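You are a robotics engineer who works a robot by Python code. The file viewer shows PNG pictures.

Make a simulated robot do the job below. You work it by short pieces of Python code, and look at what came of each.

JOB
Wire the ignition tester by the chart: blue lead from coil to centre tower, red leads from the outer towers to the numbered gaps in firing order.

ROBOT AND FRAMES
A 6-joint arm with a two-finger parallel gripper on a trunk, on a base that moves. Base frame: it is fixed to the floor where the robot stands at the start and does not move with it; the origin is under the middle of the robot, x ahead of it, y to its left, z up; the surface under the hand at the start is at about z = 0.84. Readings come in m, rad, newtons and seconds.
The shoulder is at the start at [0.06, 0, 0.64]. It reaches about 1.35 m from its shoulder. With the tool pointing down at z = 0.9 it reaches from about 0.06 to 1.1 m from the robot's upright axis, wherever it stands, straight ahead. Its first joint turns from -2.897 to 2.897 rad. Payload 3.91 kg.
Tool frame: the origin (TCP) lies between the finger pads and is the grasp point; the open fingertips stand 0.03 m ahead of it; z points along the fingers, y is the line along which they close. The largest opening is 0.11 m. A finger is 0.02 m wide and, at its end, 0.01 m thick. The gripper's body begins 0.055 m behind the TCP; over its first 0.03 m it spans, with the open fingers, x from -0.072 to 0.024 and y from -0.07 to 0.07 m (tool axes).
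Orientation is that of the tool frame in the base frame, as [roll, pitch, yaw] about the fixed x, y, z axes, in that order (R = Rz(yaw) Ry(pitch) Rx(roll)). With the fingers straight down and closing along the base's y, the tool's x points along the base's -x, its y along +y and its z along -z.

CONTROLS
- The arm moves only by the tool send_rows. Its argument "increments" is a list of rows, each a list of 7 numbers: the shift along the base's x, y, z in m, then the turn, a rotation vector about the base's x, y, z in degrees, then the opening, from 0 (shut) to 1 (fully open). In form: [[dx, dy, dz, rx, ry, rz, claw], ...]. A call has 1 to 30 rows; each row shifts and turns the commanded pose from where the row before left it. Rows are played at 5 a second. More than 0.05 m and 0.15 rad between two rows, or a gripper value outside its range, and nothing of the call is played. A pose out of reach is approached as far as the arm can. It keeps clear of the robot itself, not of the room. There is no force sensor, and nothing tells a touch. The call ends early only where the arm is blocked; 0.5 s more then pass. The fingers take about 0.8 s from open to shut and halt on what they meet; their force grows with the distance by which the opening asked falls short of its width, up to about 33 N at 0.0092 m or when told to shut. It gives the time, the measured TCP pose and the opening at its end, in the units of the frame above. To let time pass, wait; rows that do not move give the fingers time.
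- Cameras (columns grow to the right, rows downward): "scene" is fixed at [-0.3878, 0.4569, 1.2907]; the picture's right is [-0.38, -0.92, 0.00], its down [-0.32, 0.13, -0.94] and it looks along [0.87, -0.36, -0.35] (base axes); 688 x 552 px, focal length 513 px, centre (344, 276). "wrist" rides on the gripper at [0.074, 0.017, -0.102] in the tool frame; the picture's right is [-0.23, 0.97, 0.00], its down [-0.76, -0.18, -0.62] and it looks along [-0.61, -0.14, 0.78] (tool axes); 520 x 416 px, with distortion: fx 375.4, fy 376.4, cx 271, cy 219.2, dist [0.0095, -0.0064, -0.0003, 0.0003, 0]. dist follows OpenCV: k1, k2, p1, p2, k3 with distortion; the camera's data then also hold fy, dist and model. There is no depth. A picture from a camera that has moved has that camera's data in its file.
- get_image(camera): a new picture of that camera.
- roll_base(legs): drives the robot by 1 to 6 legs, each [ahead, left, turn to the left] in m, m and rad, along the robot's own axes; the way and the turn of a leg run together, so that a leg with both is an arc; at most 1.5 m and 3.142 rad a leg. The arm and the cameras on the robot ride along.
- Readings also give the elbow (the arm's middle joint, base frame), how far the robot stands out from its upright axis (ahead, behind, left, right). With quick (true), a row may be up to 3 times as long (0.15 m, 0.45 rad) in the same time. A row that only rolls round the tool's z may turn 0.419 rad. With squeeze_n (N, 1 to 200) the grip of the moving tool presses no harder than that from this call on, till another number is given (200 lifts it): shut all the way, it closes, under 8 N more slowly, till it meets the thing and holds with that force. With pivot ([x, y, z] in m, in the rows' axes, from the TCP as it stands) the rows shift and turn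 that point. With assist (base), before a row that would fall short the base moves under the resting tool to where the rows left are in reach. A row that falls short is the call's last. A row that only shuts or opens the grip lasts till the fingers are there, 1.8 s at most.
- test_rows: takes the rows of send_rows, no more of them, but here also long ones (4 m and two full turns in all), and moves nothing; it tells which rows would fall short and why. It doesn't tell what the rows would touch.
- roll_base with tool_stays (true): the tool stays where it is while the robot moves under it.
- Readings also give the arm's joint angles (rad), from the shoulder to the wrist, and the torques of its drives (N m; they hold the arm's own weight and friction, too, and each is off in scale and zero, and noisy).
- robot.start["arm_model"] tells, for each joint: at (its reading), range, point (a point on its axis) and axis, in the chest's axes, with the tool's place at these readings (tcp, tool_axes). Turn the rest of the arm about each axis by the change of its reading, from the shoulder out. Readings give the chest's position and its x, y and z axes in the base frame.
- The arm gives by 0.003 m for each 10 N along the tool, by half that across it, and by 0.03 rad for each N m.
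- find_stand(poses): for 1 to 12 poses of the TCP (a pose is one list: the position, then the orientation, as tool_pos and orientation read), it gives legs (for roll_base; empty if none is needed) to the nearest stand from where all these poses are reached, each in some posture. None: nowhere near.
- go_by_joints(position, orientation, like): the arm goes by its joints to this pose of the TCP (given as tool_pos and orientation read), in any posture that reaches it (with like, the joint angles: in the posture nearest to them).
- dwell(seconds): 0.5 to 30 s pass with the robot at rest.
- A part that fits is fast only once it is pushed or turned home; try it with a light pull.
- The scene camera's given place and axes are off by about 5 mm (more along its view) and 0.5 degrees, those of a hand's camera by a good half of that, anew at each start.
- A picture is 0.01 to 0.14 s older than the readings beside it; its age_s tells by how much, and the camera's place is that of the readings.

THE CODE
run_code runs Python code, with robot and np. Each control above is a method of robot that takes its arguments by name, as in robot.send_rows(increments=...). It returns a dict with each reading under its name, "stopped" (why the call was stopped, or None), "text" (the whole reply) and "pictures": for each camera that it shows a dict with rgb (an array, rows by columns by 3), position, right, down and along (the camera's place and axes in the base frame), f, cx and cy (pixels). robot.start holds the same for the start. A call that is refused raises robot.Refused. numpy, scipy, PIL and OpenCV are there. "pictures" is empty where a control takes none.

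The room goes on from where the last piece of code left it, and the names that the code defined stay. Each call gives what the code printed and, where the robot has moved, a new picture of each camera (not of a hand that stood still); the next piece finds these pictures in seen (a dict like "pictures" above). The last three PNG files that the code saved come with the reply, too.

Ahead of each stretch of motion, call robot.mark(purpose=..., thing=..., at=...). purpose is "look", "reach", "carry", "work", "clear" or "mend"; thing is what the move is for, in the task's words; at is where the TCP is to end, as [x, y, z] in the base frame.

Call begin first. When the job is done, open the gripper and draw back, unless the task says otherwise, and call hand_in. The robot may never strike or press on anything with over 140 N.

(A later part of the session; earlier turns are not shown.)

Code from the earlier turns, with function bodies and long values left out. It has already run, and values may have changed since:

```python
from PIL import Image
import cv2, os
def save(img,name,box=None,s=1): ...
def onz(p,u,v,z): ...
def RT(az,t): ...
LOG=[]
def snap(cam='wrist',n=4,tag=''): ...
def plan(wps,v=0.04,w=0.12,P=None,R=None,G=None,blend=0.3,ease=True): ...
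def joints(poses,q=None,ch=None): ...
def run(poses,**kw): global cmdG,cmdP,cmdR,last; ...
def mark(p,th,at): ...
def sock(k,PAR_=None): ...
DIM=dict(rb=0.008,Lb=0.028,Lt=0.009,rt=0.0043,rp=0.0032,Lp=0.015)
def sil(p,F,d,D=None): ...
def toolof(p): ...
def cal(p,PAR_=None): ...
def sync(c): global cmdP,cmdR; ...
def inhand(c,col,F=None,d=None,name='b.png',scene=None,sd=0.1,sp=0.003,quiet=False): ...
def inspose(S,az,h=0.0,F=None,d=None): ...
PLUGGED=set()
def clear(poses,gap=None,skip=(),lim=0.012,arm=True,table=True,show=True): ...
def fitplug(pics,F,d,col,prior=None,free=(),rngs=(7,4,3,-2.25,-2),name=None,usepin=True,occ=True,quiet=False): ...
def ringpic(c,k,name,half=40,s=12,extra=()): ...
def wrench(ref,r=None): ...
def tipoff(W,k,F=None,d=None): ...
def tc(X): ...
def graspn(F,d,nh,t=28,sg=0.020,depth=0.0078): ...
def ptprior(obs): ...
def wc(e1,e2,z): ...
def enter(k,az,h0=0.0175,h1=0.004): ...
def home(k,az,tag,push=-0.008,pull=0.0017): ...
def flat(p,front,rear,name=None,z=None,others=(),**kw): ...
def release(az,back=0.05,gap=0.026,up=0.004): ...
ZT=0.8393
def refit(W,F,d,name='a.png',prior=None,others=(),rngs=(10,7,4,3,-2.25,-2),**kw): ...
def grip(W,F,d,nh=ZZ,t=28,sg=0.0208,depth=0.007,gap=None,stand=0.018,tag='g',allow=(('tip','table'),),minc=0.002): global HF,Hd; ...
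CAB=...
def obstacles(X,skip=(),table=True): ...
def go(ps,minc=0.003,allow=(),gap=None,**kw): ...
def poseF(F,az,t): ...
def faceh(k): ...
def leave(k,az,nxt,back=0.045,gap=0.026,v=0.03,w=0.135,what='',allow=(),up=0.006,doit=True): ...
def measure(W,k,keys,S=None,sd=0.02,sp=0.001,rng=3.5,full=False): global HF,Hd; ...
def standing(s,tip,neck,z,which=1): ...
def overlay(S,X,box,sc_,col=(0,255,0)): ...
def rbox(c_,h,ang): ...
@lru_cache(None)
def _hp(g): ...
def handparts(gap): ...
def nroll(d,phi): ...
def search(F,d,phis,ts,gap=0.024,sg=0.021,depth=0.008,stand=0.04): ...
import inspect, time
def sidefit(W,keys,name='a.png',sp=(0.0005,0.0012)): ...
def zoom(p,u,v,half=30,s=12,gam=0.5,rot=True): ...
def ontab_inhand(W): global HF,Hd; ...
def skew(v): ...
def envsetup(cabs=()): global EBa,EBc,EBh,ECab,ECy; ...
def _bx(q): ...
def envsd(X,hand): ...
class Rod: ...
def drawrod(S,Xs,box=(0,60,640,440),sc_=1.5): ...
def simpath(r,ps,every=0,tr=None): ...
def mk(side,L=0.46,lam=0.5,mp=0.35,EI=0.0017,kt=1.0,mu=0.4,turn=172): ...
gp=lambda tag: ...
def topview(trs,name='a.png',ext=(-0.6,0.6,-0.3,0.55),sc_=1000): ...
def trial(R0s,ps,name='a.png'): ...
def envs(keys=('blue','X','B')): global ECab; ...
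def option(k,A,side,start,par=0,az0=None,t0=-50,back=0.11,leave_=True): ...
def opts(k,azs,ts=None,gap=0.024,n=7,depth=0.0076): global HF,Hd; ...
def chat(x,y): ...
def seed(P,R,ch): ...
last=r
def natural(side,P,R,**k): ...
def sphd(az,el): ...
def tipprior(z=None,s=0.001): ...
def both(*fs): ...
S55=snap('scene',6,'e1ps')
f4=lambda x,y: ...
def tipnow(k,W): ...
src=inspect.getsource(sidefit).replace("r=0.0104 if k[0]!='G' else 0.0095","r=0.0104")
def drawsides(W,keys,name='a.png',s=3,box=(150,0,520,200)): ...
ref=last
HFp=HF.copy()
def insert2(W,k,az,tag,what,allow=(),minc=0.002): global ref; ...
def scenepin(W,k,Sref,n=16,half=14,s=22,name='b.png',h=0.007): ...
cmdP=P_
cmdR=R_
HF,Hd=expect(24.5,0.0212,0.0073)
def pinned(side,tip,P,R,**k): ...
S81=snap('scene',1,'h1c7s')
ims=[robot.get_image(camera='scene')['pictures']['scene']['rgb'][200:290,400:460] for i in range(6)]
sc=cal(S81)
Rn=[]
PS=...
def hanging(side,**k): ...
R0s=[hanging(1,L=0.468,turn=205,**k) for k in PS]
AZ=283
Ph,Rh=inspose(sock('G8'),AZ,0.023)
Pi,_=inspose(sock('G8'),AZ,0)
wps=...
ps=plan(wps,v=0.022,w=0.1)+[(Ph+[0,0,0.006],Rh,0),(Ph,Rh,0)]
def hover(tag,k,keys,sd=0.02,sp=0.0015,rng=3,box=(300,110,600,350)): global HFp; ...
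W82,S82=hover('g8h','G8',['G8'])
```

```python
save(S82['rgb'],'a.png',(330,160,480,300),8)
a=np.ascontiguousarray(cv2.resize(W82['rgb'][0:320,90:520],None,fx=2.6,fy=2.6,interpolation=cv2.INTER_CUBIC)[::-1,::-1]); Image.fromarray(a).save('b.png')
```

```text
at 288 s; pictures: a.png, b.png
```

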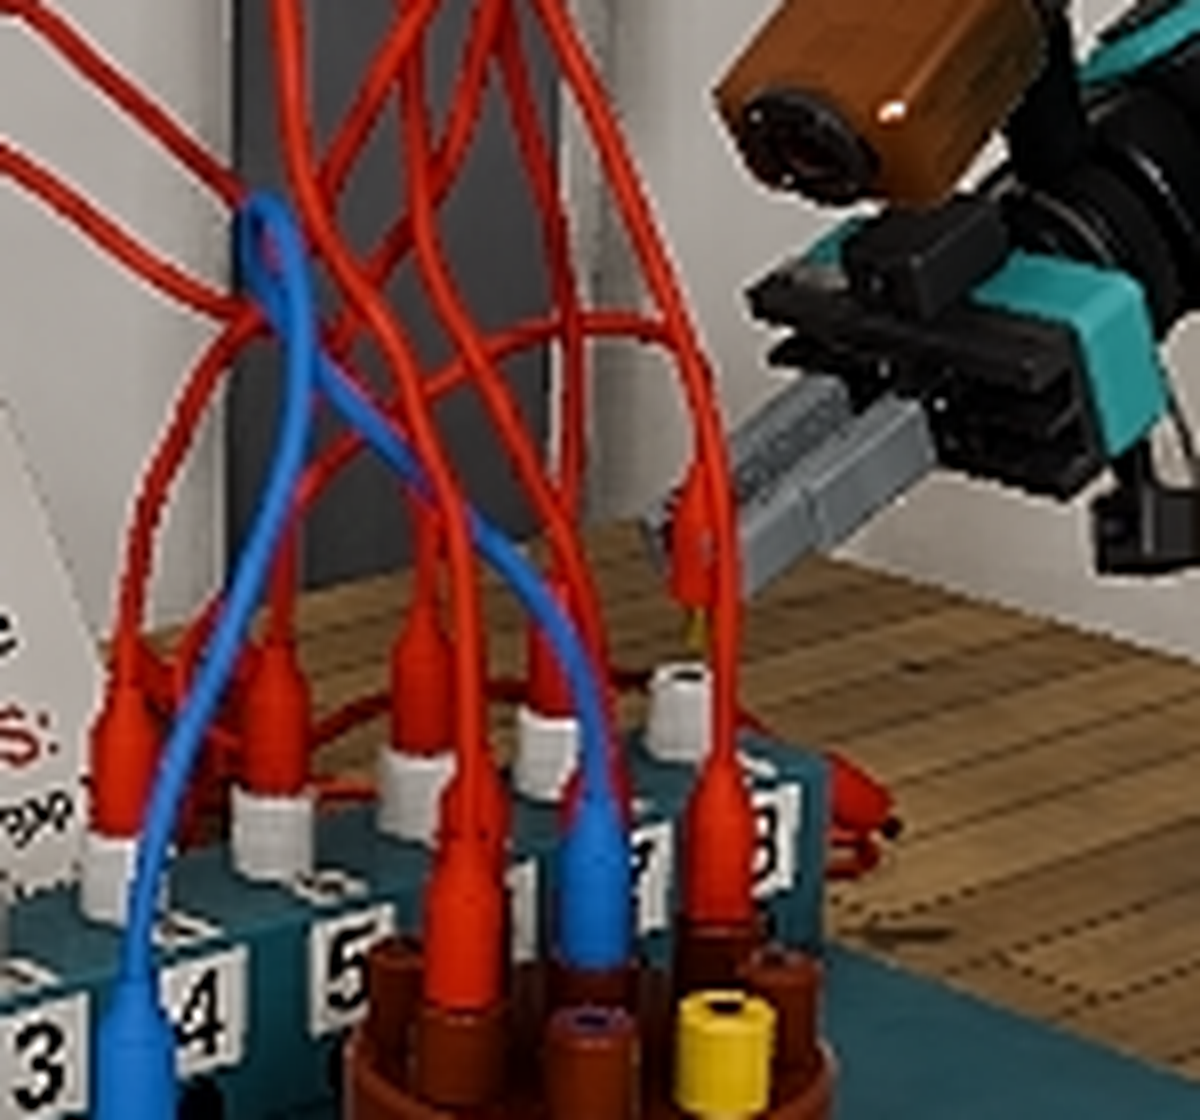

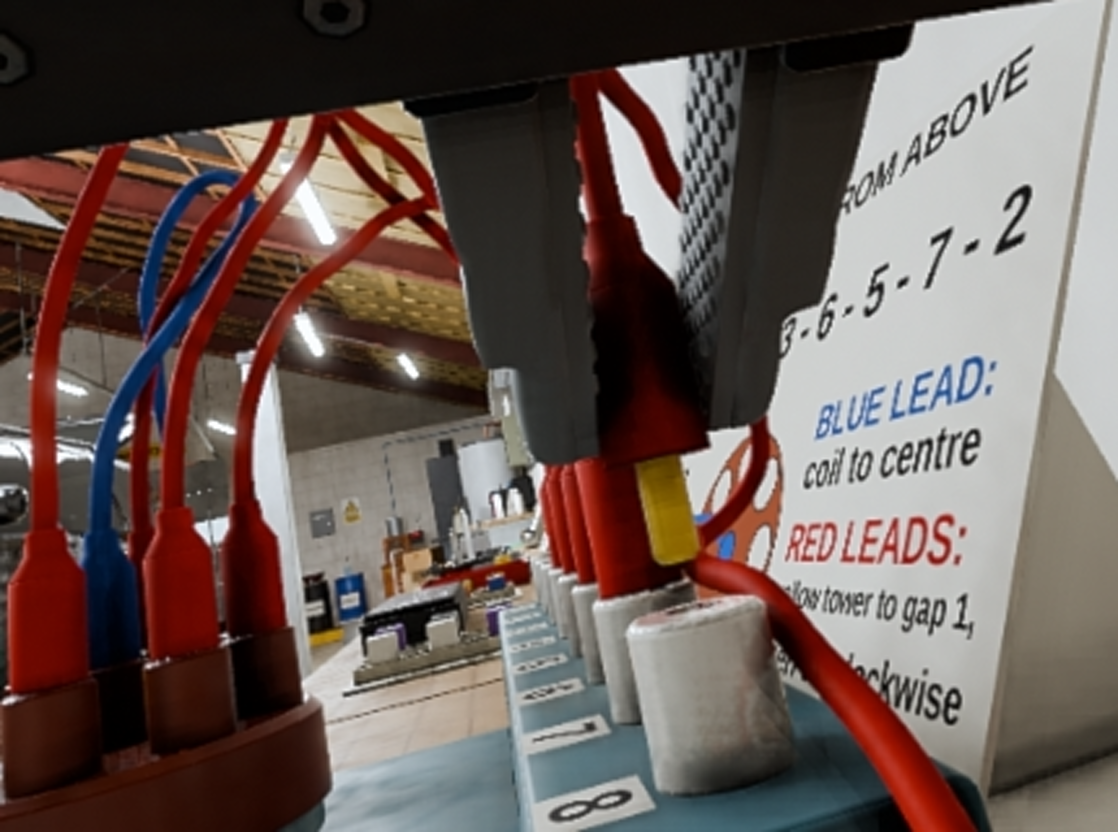

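```python
sidefit(W82,['G8','T4','T5','T6']); tipoff(W82,'G8')
def align(W,k,az,what,tag,keys,h=0.0168):
    """small centring step just above the rim, then a second reading"""
    global ref
    sync(cal(W)); mark('work',what,inspose(sock(k),az,0)[0])
    P1,R=inspose(sock(k),az,h); go(plan([(P1,R,0)],v=0.003,w=0.02,ease=False)+[(P1,R,0)],allow=[('tip',k)],minc=0.0015); ref=last
    W2=snap(tag=tag); sidefit(W2,keys); tipoff(W2,k); return W2
W83=align(W82,'G8',AZ,'red plug into gap 8','g8h2',['G8','T4','T5','T6'])
S83=scenepin(W83,'G8',S55,half=12,s=16)
```

```text
G8 [(np.float64(-1.42), 16, np.float64(0.84)), (np.float64(1.02), 10, np.float64(0.29))]; T4 [(np.float64(-1.92), 16, np.float64(0.08)), (np.float64(-0.21), 16, np.float64(1.01))]; T5 [(np.float64(0.64), 16, np.float64(0.09)), (np.float64(0.51), 16, np.float64(0.15))]; T6 [None, None]; 
before [-1.19 -0.67  0.03]
after [-0.11 -0.28  0.43] [ 0.0004 -0.0001  0.0002 -0.      0.0001  0.0001] radii [np.float64(10.32), np.float64(9.68), np.float64(10.74)]
G8 tip - hole mm [-0.2 -2.4  7.2] face z 22.1 axis [ 0.    -0.005 -1.   ]
sync [-0.3 -1.6 -0.8] [-0.29 -0.18 -0.15]
close: 
t 289.1 stopped None pos [ 0.5521 -0.1165  0.9879] err mm [-0.7  0.4  0. ] rot err deg [-0.34 -0.04 -0.15] gap 0.0154 q [   5.    7.  103.   61.   96. -116.]
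G8 [(np.float64(-2.46), 16, np.float64(0.64)), (np.float64(2.3), 10, np.float64(0.52))]; T4 [(np.float64(-2.69), 13, np.float64(0.08)), (np.float64(0.93), 16, np.float64(0.87))]; T5 [(np.float64(-0.78), 16, np.float64(0.09)), (np.float64(1.51), 16, np.float64(0.18))]; T6 [None, None]; 
before [-2.26 -1.41 -0.86]
after [-0.08 -0.32  0.26] [ 0.0008 -0.0001 -0.      0.0001  0.0007  0.0002] radii [np.float64(10.39), np.float64(9.81), np.float64(10.63)]
G8 tip - hole mm [-0.9 -0.1  2.2] face z 17.1 axis [ 0.    -0.005 -1.   ]
pred pin mid, tip, hole [[415.93, 239.73], [415.77, 243.16], [415.49, 244.02]] px/mm 0.45
cols [411 412 413 414 415 416 417 418 419 420 421]
238 [65 65 69 65 25 90 37 53 57 84 75] [37 38 42 49 37 70 52 65 80 96 89]
239 [59 49 46 58 29 97 35 59 58 85 74] [35 35 36 42 38 66 44 58 76 94 89]
240 [ 61  66  65  71  37 101  36  64  47  84  72] [34 34 34 41 46 66 46 56 70 94 86]
241 [ 64  64  64  64  48 105  38  71  48  84  68] [34 33 34 41 57 66 48 55 72 92 84]
242 [65 57 52 57 59 91 36 67 45 82 66] [32 30 30 36 48 56 44 50 68 90 81]
243 [ 55  99 123 163  26  61 124  97  44  79  62] [26 23 21 24 32 36 34 41 66 87 80]
hole [415.55 244.04]
at 289 s; pictures: scene, wrist, b.png
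```

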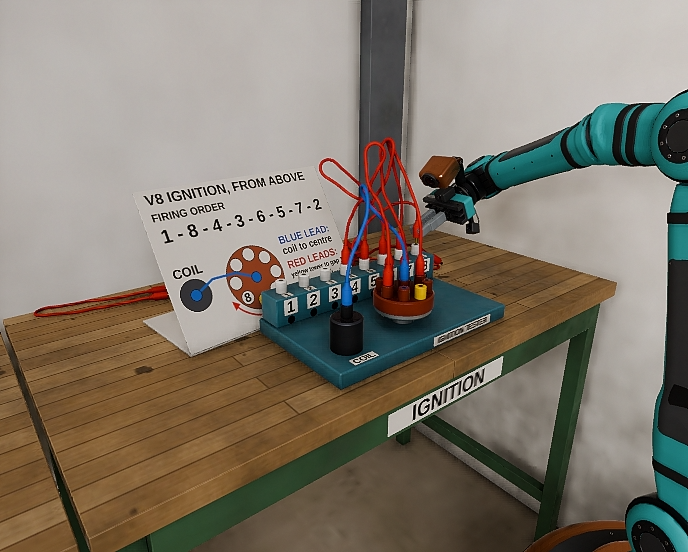

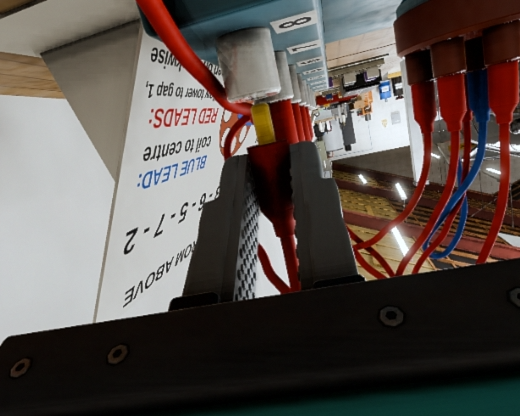

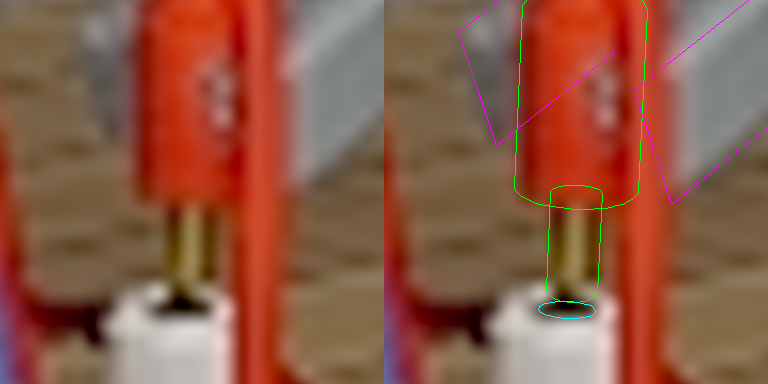

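```python
def finish(k,az,tag,corr):
    """shift by corr (mm), enter, press home"""
    global cmdP
    R=cmdR; P1=cmdP+np.r_[corr,0]/1000-[0,0,0.0005]; ps=[(P1,R,0),(P1,R,0)]+[(P1-[0,0,z],R,0) for z in(0.002,0.004,0.0065,0.009)]
    run(ps); f=wrench(ref); print('force',f,'face mm %.1f'%(faceh(k)*1000))
    if faceh(k)>0.0112 and f[2]>7:
        Wx=snap(tag=tag+'x'); tipoff(Wx,k); c=cal(Wx); Pt,Rt=toolof(c); ringpic(c,k,'a.png',s=10,extra=sil(c,Pt+Rt@HF,Rt@Hd)); print('NOT IN'); return Wx
    cmdP=np.r_[inspose(sock(k),az,0)[0][:2],cmdP[2]]
    return home(k,az,tag)
src=inspect.getsource(home).replace('push=-0.008,pull=0.003','push=-0.0085,pull=0.004'); exec(src); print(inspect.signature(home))
W84=finish('G8',AZ,'g8s',[0.85,0.35])
```

```text
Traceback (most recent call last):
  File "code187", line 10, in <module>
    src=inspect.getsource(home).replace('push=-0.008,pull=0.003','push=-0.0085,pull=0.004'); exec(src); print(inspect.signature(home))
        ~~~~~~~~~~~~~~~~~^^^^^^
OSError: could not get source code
at 289 s; pictures: none, as the robot has not moved
```

```python
home.__defaults__=(-0.0085,0.004)
W84=finish('G8',AZ,'g8s',[0.85,0.35])
```

```text
t 290.6 stopped None pos [ 0.5533 -0.1167  0.9774] err mm [-0.4 -0.1 -1. ] rot err deg [-0.07  0.1  -0.17] gap 0.0154 q [   5.    8.  104.   61.   96. -117.]
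force [0.4 0.2 3. ] face mm 6.3
t 292.1 stopped None pos [ 0.5544 -0.1168  0.9702] err mm [1.6 0.1 7.6] rot err deg [ 0.82  0.03 -0.18] gap 0.0154 q [   5.    8.  105.   61.   96. -118.]
force [ 1.5  3.7 25.8]
G8 tip - hole mm [  1.1   0.6 -15.1] face z -0.2 axis [-0.001  0.015 -1.   ]
t 293.3 stopped None pos [ 0.5533 -0.1171  0.9724] err mm [ 0.5 -0.2 -2.7] rot err deg [-0.69  0.25 -0.  ] gap 0.0154 q [   5.    8.  104.   60.   96. -117.]
force [ -3.2  -1.5 -10.8]
G8 tip - hole mm [  0.7  -0.2 -13.3] face z 1.6 axis [-0.005 -0.011 -1.   ]
at 293 s; pictures: scene, wrist, b.png
```

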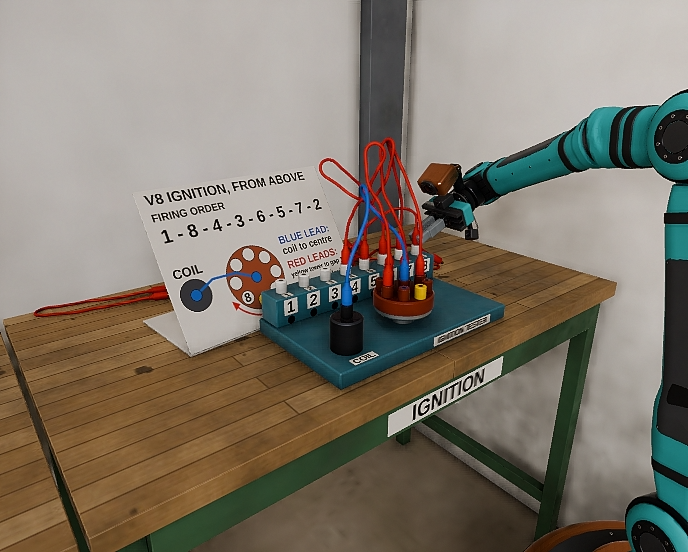

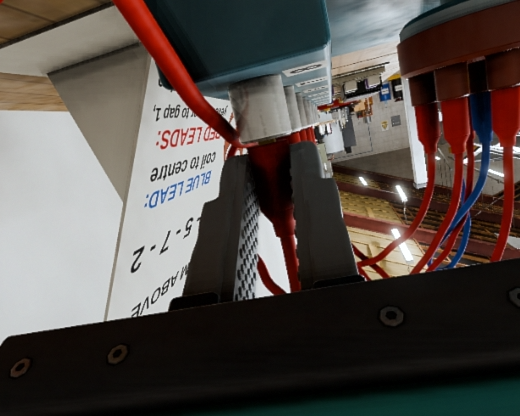

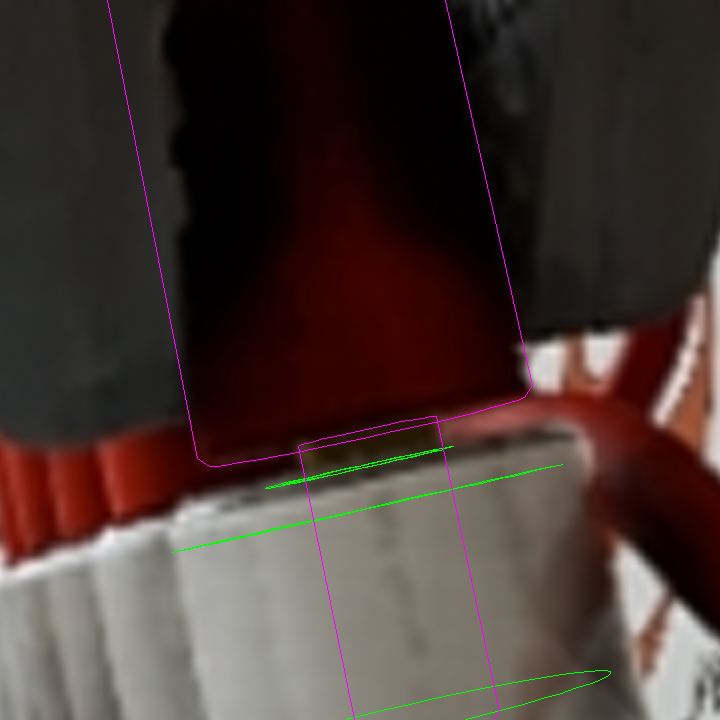

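```python
P_,R_=inspose(sock('G8'),AZ,0.0002); run([(P_,R_,0)]); print(wrench(ref))
W85=snap(n=6,tag='g8s2'); tipoff(W85,'G8'); Wp=gp('g8sp')
Image.fromarray(np.hstack([zoom(w,268,140,half=30,s=7,gam=0.5) for w in(Wp,W84,W85)])).save('a.png')
for r in LOG[-5:]: print(np.round(r['tool_pos'],4), np.round(r['joint torques'],1))
```

```text
t 293.9 stopped None pos [ 0.5532 -0.1175  0.9722] err mm [ 0.4 -0.6  0.9] rot err deg [-0.01  0.09 -0.1 ] gap 0.0154 q [   5.    8.  104.   61.   96. -117.]
[ 0.5 -0.3  2.8]
G8 tip - hole mm [  0.5  -0.3 -13.7] face z 1.2 axis [-0.002 -0.    -1.   ]
[ 0.5521 -0.1165  0.9879] [  0.7 -31.6  -1.4 -20.4   1.4   0.5   0.3]
[ 0.5533 -0.1167  0.9774] [  1.1 -29.5  -1.3 -18.7   1.    0.4   0.3]
[ 0.5544 -0.1168  0.9702] [  2.4 -16.9  -1.6  -8.3  -3.5  -1.5   0.2]
[ 0.5533 -0.1171  0.9724] [  0.5 -36.4  -1.8 -26.1   3.6   0.9   0.2]
[ 0.5532 -0.1175  0.9722] [  0.6 -30.3  -1.8 -18.7   0.9   0.3   0.3]
at 294 s; pictures: scene, wrist, a.png
```

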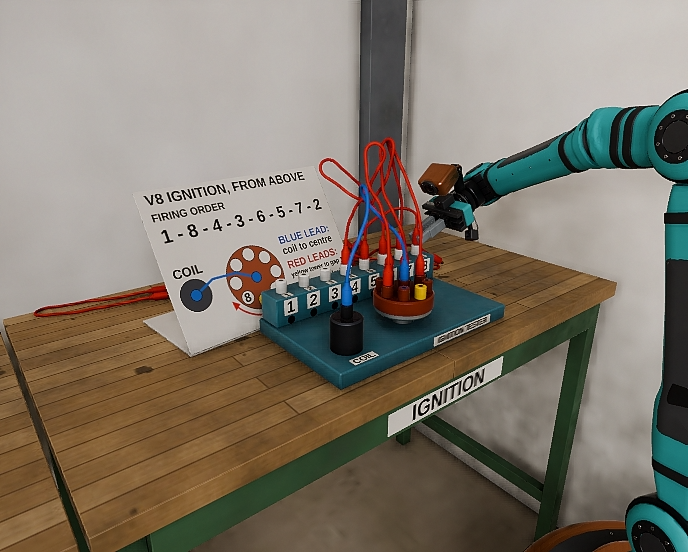

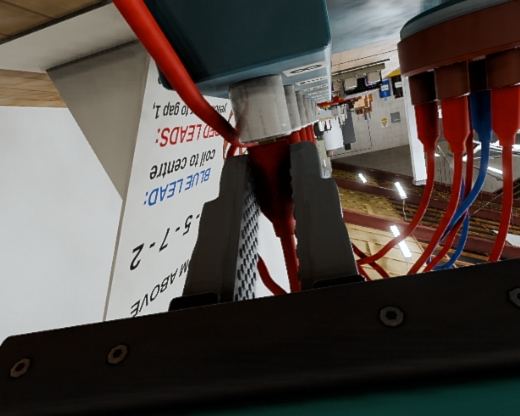

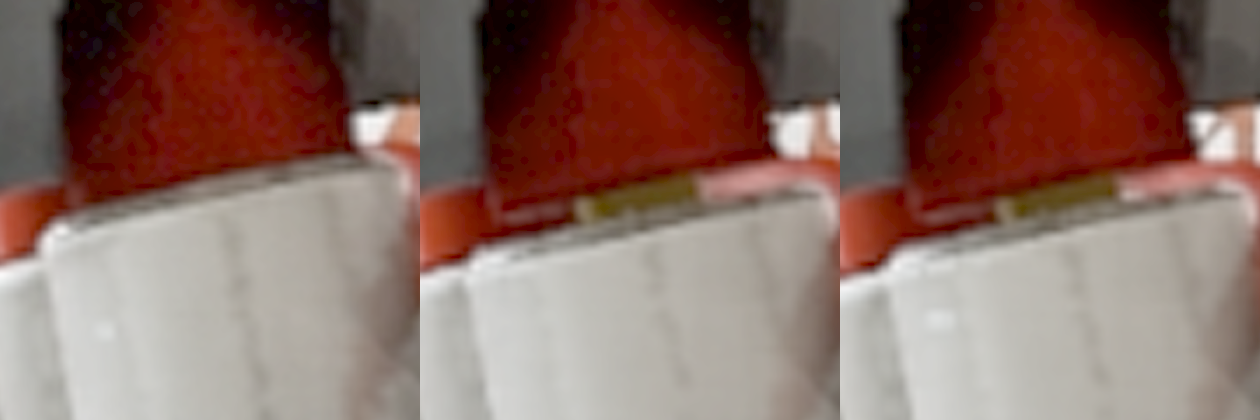

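```python
home.__defaults__=(-0.0085,0.0022)
W86=home('G8',AZ,'g8s3')
Image.fromarray(np.hstack([zoom(w,268,140,half=30,s=7,gam=0.5) for w in(gp('g8s3p'),W86)])).save('a.png')
S86=snap('scene',8,'g8ss')
```

```text
t 294.8 stopped None pos [ 0.5537 -0.1174  0.9699] err mm [ 0.9 -0.5  7.3] rot err deg [ 1.06  0.04 -0.17] gap 0.0154 q [   5.    8.  105.   61.   96. -118.]
force [ 1.5  3.9 25.6]
G8 tip - hole mm [  1.4  -0.  -15.8] face z -0.9 axis [-0.001  0.018 -1.   ]
t 295.7 stopped None pos [ 0.5538 -0.117   0.9702] err mm [ 1.  -0.1 -3.1] rot err deg [ 0.37  0.22 -0.11] gap 0.0154 q [   5.    8.  104.   61.   96. -118.]
force [-2.1 -0.1 -5.1]
G8 tip - hole mm [  0.9   0.5 -15.2] face z -0.3 axis [-0.004  0.006 -1.   ]
at 296 s; pictures: scene, wrist, b.png, a.png
```

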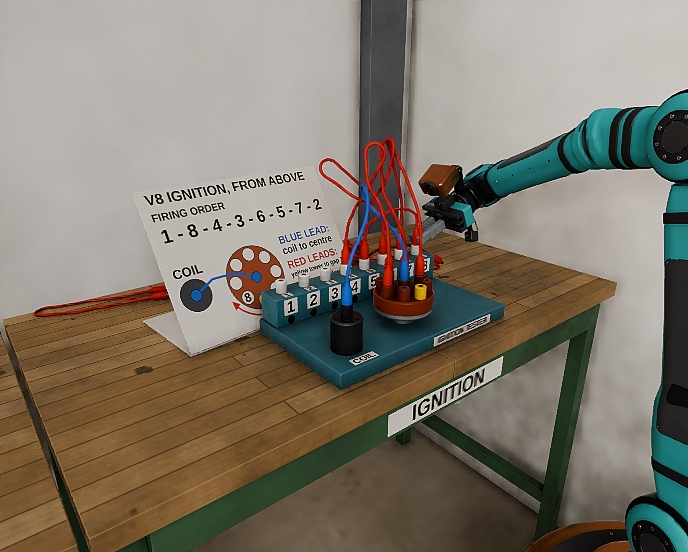

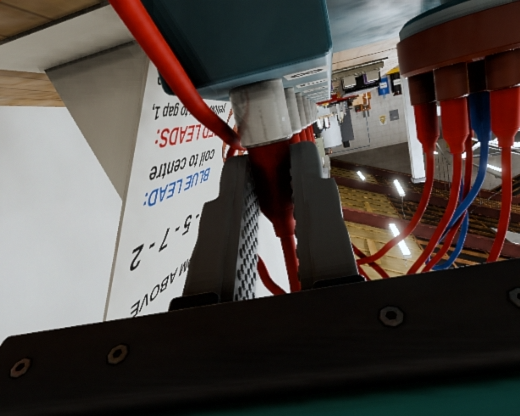

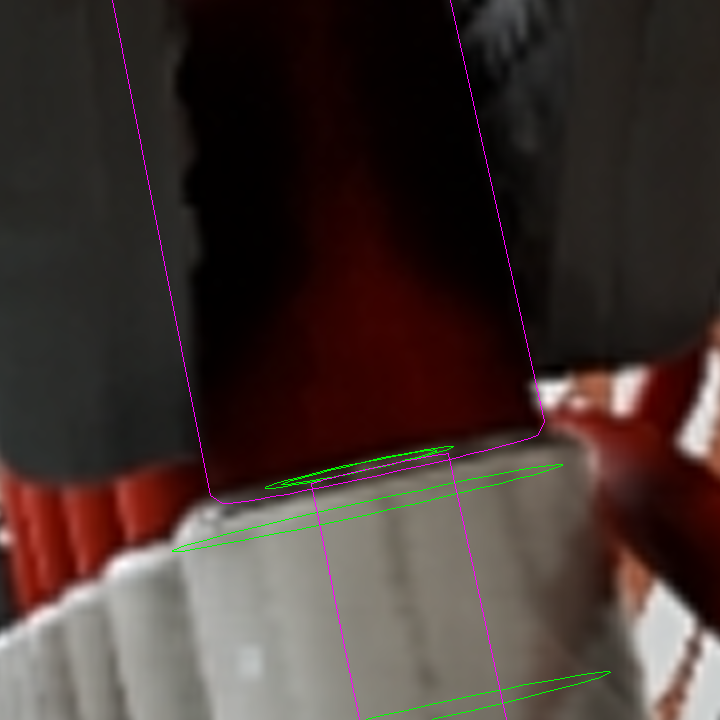

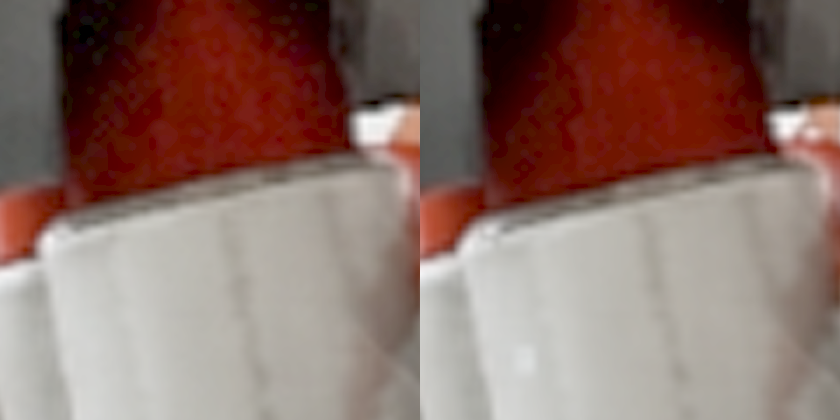

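```python
import inspect
import linecache
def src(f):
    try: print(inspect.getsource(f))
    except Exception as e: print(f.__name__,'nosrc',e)
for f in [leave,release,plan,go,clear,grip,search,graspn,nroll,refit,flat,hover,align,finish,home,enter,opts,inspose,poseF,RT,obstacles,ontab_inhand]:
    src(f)
```

```text
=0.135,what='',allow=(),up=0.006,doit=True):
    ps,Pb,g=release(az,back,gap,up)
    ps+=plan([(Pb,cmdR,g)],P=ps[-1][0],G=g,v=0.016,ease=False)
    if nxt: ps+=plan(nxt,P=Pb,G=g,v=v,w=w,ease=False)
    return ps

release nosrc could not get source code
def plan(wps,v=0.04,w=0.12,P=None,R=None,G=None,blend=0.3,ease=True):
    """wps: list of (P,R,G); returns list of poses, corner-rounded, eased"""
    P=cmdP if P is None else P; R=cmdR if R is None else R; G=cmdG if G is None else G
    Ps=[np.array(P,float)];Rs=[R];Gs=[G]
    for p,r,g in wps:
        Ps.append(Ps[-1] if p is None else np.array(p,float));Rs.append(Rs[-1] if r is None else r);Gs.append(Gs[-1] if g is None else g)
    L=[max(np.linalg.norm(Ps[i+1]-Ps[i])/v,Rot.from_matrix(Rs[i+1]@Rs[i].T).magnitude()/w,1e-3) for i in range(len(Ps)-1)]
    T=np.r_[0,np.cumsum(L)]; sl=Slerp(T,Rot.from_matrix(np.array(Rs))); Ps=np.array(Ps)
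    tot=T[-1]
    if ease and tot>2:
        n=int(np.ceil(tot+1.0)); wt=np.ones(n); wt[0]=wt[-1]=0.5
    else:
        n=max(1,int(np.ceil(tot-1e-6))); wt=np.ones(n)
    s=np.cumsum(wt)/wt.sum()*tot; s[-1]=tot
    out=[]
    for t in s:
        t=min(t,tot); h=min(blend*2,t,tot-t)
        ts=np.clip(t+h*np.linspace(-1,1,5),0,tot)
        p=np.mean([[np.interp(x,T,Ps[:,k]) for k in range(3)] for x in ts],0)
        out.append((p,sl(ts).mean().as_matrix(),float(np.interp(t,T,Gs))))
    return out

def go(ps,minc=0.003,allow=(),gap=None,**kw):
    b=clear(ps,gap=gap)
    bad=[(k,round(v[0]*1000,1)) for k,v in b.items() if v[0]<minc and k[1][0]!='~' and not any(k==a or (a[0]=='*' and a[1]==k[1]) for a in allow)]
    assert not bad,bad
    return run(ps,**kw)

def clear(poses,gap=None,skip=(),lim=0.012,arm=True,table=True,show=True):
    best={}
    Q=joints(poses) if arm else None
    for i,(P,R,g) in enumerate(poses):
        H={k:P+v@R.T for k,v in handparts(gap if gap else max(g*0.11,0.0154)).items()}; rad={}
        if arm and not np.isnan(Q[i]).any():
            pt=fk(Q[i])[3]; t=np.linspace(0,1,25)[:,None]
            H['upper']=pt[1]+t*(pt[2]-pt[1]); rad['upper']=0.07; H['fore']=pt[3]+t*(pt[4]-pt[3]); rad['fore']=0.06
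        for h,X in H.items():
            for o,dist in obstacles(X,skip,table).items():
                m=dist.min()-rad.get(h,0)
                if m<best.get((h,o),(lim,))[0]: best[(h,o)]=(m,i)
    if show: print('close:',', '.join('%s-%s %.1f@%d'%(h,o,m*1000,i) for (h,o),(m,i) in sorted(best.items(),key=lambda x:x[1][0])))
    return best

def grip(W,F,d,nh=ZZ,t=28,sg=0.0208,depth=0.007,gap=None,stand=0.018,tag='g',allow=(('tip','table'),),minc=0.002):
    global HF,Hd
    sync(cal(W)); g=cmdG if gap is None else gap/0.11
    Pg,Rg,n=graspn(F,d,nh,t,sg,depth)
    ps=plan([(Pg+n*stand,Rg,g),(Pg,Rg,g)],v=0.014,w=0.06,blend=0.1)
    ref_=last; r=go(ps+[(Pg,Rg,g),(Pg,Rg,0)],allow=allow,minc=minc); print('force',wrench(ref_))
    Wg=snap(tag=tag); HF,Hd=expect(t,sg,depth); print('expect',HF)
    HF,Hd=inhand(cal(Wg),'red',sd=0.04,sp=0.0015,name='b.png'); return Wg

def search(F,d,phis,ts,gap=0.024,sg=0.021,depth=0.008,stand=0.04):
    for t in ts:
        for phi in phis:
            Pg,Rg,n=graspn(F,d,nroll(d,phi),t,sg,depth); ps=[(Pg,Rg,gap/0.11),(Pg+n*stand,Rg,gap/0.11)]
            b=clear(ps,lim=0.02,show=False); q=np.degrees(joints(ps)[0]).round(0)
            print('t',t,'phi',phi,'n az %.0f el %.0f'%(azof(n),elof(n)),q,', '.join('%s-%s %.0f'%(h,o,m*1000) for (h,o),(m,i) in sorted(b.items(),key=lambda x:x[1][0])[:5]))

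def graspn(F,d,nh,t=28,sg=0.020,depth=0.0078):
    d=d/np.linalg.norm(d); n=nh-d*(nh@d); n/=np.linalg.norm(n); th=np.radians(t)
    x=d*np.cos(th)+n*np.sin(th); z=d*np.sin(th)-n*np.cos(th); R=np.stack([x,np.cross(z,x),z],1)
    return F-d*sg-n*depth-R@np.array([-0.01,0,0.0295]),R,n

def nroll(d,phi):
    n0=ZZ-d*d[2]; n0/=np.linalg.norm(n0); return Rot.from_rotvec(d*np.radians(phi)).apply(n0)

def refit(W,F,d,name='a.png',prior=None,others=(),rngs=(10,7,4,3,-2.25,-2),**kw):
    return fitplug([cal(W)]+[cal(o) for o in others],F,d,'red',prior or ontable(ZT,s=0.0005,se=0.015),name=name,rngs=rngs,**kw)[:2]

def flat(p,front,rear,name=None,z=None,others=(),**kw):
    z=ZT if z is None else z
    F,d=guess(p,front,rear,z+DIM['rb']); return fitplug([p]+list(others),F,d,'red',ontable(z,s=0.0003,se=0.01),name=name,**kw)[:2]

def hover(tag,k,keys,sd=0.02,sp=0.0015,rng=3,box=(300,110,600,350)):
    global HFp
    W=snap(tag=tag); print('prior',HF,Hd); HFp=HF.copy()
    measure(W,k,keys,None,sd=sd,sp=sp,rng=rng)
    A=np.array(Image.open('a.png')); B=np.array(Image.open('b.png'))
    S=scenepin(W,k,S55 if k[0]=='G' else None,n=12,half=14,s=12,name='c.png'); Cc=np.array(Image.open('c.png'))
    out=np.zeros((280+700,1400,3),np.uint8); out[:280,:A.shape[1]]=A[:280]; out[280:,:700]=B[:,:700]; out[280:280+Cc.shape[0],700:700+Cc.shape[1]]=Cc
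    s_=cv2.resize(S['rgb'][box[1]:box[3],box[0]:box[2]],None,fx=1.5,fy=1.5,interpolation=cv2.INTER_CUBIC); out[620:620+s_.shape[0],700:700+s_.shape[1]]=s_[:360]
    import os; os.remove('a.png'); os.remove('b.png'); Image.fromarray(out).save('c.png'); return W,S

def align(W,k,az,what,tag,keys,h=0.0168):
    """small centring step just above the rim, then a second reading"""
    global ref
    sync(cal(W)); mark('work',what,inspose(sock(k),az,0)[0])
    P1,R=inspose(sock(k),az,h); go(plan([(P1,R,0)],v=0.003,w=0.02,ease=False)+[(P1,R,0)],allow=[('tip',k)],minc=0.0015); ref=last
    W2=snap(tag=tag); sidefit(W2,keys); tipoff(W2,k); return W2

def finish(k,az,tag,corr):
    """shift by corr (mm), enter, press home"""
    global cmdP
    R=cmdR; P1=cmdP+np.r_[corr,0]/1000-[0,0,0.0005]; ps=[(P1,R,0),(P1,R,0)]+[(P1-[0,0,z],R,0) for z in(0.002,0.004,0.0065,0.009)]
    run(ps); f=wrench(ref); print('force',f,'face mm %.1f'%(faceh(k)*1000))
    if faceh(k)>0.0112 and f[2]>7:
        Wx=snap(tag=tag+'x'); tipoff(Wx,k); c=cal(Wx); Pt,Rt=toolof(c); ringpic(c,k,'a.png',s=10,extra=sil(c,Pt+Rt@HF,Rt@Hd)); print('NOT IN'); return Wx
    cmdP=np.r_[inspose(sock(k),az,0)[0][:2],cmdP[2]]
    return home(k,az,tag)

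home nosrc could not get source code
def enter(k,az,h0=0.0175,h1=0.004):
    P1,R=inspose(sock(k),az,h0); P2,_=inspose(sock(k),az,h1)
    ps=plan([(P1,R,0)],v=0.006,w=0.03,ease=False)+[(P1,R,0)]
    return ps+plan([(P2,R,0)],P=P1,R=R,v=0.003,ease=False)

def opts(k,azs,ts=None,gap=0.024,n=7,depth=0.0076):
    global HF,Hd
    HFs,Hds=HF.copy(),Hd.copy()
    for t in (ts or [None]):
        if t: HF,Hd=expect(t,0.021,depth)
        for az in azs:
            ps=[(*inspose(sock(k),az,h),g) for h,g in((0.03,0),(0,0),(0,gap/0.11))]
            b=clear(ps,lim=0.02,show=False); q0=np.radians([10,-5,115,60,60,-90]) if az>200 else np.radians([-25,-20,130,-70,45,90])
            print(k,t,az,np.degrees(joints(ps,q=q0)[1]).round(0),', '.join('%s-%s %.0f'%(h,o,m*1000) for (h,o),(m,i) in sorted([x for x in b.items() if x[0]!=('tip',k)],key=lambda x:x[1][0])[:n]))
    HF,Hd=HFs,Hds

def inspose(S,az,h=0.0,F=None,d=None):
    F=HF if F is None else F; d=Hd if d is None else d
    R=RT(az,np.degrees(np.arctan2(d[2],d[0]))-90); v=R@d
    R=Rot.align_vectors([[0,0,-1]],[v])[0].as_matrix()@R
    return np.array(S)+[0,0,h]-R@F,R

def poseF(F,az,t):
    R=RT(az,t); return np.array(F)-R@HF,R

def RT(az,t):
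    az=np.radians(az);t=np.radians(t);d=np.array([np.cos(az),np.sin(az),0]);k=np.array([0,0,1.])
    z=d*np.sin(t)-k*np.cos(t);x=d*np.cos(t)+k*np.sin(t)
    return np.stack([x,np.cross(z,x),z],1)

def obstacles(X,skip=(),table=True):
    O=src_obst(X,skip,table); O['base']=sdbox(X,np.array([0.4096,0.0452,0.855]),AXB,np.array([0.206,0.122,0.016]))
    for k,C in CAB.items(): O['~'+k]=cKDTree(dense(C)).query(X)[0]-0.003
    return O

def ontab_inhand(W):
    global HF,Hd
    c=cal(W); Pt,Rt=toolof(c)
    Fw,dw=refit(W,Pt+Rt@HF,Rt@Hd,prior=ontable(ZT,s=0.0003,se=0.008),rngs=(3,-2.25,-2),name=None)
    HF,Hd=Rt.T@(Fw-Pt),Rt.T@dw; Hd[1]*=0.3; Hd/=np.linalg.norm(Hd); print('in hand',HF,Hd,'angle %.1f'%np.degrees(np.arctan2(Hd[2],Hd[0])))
at 296 s; pictures: none, as the robot has not moved
```

```python
S=snap('scene',n=12,tag='s87')
print(S.keys())
Image.fromarray(cv2.resize(S['rgb'],None,fx=2,fy=2,interpolation=cv2.INTER_CUBIC)).save('a.png')
save(S['rgb'],'b.png',(380,200,540,320),8)
Image.fromarray(cv2.resize(W86['rgb'],None,fx=2,fy=2,interpolation=cv2.INTER_CUBIC)).save('c.png')
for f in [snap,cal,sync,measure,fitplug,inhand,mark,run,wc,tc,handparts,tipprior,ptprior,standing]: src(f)
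```

```text
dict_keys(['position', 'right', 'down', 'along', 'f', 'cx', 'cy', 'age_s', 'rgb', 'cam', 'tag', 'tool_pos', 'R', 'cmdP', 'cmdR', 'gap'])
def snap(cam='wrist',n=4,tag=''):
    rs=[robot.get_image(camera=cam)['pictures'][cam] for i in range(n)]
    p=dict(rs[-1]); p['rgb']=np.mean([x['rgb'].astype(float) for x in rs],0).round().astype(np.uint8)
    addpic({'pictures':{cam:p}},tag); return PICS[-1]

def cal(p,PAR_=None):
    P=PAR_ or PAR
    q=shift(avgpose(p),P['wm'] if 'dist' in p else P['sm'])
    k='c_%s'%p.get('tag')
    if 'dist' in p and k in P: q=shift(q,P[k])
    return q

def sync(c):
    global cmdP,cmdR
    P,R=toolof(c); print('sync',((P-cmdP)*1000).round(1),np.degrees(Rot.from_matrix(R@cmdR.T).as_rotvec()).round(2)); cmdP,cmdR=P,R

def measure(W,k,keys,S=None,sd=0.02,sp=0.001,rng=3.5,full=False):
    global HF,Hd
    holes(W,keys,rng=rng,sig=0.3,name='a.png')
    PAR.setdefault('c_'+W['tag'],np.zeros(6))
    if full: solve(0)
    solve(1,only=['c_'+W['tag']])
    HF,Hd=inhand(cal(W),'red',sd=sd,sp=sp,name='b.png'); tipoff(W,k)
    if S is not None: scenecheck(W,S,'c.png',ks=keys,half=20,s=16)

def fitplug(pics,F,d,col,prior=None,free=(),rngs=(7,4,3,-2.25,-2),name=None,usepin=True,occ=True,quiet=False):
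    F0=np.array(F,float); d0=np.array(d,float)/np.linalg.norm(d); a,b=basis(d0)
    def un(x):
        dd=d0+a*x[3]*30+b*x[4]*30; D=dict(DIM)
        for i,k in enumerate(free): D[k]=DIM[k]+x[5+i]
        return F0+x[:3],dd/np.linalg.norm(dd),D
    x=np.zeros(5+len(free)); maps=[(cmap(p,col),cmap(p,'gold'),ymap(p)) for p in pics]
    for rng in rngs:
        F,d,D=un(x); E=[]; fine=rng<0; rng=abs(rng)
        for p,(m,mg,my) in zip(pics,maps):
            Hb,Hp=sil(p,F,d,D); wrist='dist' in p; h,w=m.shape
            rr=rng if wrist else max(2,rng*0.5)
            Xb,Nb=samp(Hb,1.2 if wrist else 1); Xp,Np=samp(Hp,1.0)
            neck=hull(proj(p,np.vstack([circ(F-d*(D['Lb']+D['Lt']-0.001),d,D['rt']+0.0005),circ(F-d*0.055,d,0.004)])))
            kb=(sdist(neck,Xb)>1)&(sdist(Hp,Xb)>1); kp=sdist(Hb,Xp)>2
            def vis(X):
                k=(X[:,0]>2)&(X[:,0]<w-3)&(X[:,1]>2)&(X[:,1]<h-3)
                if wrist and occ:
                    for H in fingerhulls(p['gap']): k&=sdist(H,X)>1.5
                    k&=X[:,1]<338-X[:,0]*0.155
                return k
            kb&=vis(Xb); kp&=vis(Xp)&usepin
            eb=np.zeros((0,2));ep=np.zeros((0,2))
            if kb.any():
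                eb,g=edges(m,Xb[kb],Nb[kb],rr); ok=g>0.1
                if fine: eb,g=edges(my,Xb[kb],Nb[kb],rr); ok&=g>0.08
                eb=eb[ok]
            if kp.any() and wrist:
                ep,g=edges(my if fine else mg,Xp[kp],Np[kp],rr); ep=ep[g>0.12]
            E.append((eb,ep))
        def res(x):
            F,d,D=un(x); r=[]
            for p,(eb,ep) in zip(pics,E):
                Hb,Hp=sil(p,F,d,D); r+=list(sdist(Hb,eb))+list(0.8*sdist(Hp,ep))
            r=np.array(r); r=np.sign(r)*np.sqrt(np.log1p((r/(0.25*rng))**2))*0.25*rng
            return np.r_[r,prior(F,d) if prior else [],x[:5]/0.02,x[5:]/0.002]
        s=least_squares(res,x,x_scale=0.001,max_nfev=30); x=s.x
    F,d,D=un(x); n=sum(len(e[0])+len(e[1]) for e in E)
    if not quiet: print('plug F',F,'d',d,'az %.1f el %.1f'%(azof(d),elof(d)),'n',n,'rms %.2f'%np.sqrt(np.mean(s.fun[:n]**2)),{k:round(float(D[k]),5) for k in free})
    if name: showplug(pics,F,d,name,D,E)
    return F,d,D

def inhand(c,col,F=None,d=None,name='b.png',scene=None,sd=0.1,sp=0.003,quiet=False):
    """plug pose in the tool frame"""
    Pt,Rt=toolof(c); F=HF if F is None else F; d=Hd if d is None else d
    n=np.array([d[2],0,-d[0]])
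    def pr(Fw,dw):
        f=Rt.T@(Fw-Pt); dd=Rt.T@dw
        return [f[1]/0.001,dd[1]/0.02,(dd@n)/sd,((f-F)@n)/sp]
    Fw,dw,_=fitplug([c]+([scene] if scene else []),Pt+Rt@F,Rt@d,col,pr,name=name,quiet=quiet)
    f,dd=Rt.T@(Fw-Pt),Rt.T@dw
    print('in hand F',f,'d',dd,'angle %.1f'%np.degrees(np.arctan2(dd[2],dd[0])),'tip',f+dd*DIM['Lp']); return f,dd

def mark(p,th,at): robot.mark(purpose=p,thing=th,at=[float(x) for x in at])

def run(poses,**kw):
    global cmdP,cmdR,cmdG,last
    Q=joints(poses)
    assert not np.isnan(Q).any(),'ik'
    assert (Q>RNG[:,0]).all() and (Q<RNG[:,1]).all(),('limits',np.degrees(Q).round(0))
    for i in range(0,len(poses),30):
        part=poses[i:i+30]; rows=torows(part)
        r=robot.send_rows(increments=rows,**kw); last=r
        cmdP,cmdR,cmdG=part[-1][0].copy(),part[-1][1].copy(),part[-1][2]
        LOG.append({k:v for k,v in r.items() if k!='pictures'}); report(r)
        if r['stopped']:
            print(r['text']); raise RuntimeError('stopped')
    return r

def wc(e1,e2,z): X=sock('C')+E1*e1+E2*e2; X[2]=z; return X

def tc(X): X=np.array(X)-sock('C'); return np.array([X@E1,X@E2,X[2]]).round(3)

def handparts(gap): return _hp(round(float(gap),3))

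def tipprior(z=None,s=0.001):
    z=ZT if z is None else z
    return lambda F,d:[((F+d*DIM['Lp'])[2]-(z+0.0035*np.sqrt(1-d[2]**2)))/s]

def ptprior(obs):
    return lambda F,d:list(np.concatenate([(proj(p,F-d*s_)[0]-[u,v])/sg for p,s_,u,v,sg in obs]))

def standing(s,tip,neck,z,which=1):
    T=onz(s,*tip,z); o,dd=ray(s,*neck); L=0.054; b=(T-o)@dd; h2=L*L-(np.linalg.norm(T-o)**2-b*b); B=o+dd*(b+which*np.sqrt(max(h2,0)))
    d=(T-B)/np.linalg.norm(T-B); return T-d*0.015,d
at 296 s; pictures: a.png, b.png, c.png
```

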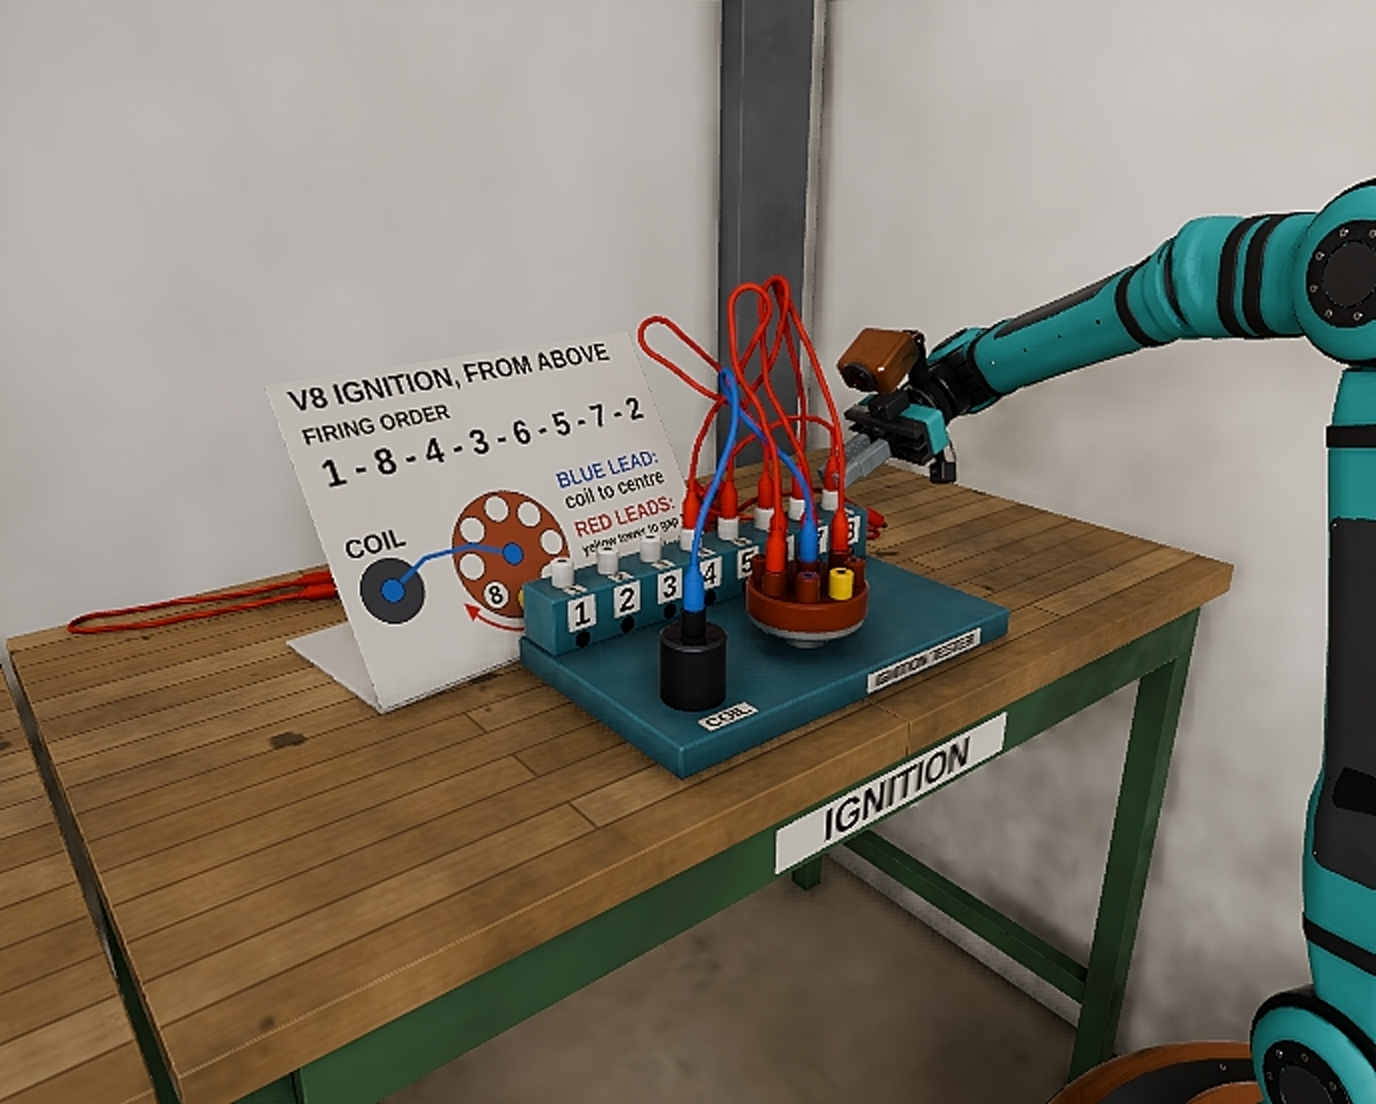

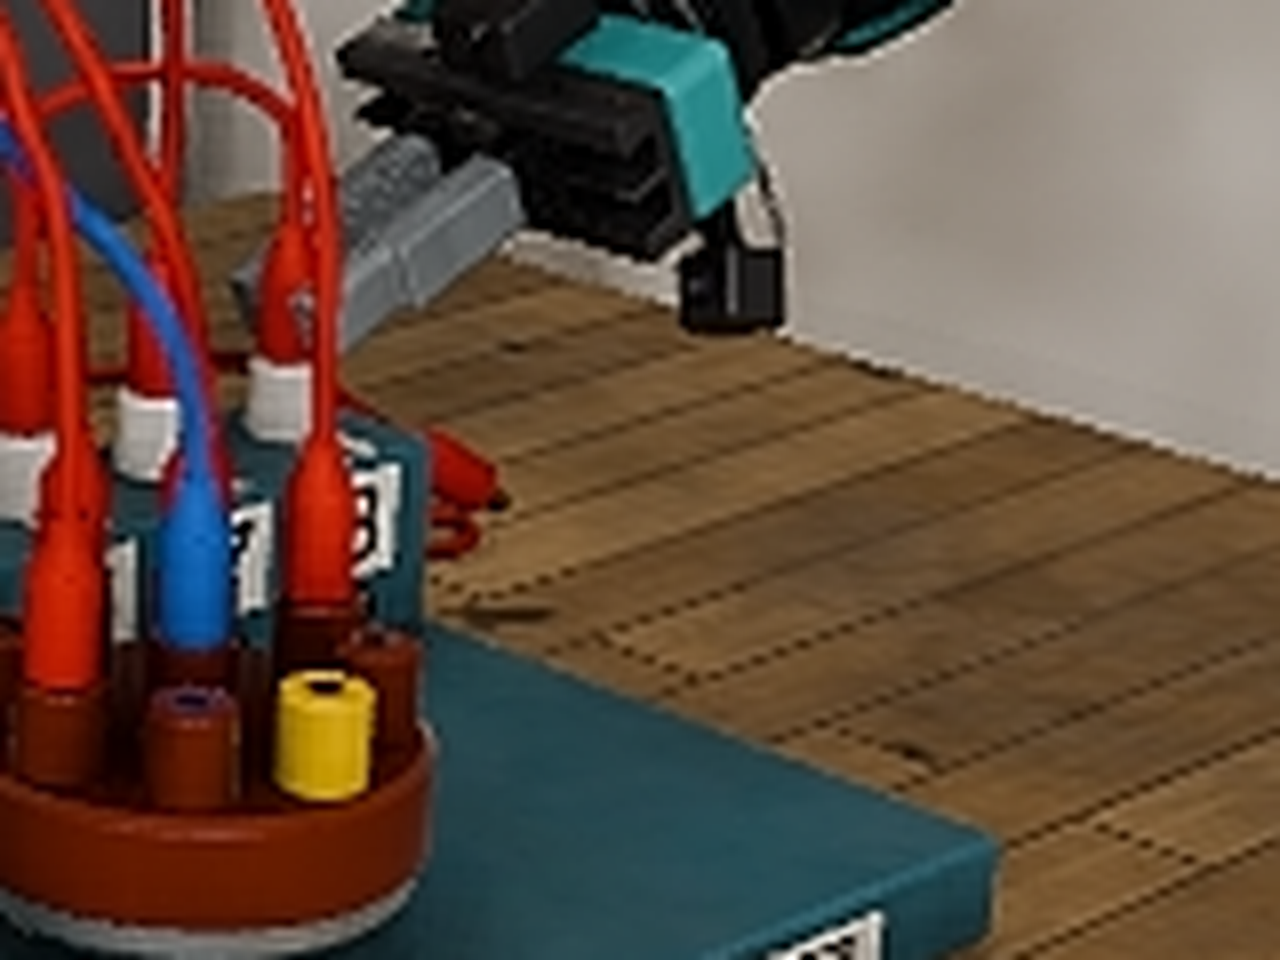

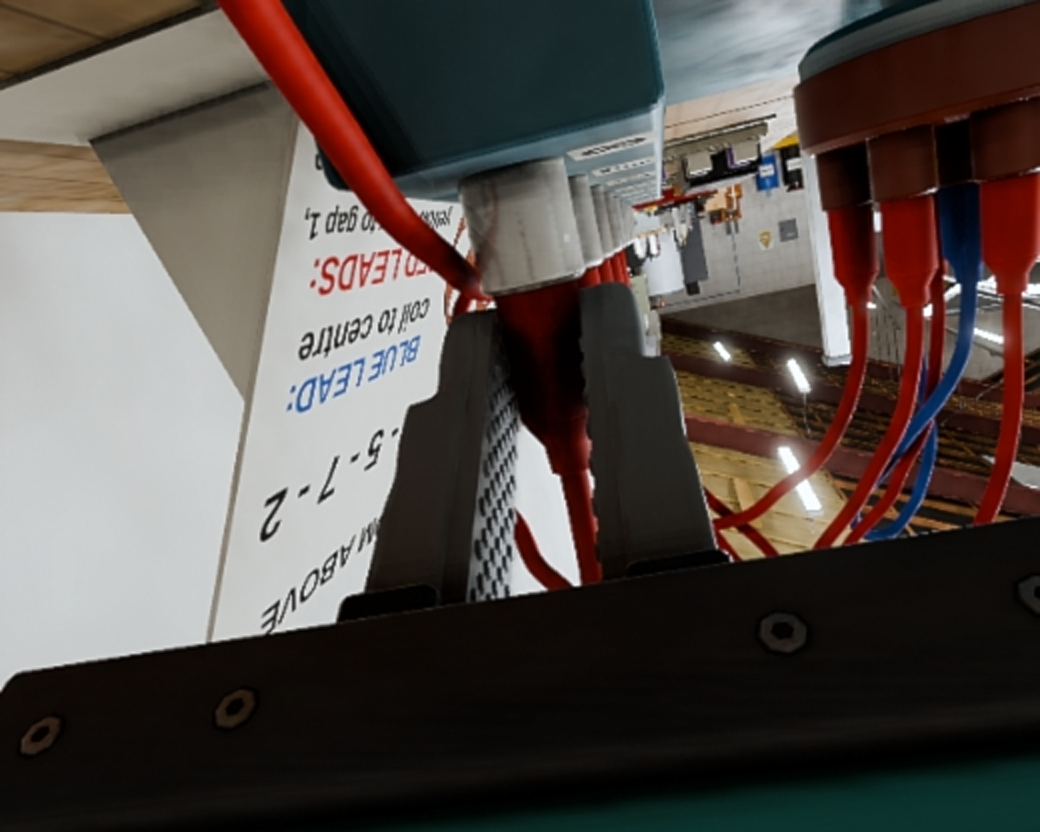

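```python
PLUGGED.add('G8')
S87=S; s=cal(S87); print(DIM)
save(S87['rgb'],'a.png',(420,240,460,280),24)
for z in (ZT+0.003,ZT+0.01,ZT+0.02,ZT+0.03):
    print(z, tc(onz(s,442.7,262.4,z)), tc(onz(s,436,257,z+0.012)), tc(onz(s,439,267,ZT+0.003)))
print(tc(cmdP))
print({k:np.array(v).shape for k,v in CAB.items()})
for k,v in handparts(0.024).items(): print(k,v.min(0).round(3),v.max(0).round(3))
```

```text
{'rb': 0.0084405, 'Lb': 0.0260166, 'Lt': 0.006951, 'rt': 0.004468499999999999, 'rp': 0.0034755, 'Lp': 0.014894999999999999}
0.8423 [ 0.362  0.218 -0.109] [ 0.354  0.235 -0.097] [ 0.328  0.2   -0.109]
0.8493 [ 0.346  0.205 -0.102] [ 0.338  0.221 -0.09 ] [ 0.328  0.2   -0.109]
0.8593000000000001 [ 0.324  0.186 -0.092] [ 0.316  0.201 -0.08 ] [ 0.328  0.2   -0.109]
0.8693000000000001 [ 0.302  0.167 -0.082] [ 0.293  0.182 -0.07 ] [ 0.328  0.2   -0.109]
[0.197 0.139 0.022]
{'blue': (8, 3), 'X': (16, 3), 'B': (15, 3), 'D': (14, 3), 'E': (8, 3)}
tip [-0.01  -0.022  0.004] [0.01  0.022 0.03 ]
finger [-0.013 -0.032 -0.056] [0.013 0.032 0.005]
body [-0.048 -0.06  -0.105] [ 0.024  0.06  -0.055]
cam [ 0.058 -0.001 -0.134] [ 0.106  0.039 -0.092]
orange [-0.115 -0.037 -0.142] [-0.044  0.037 -0.041]
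wrist [-0.07 -0.07 -0.24] [ 0.07  0.07 -0.11]
at 296 s; pictures: a.png
```

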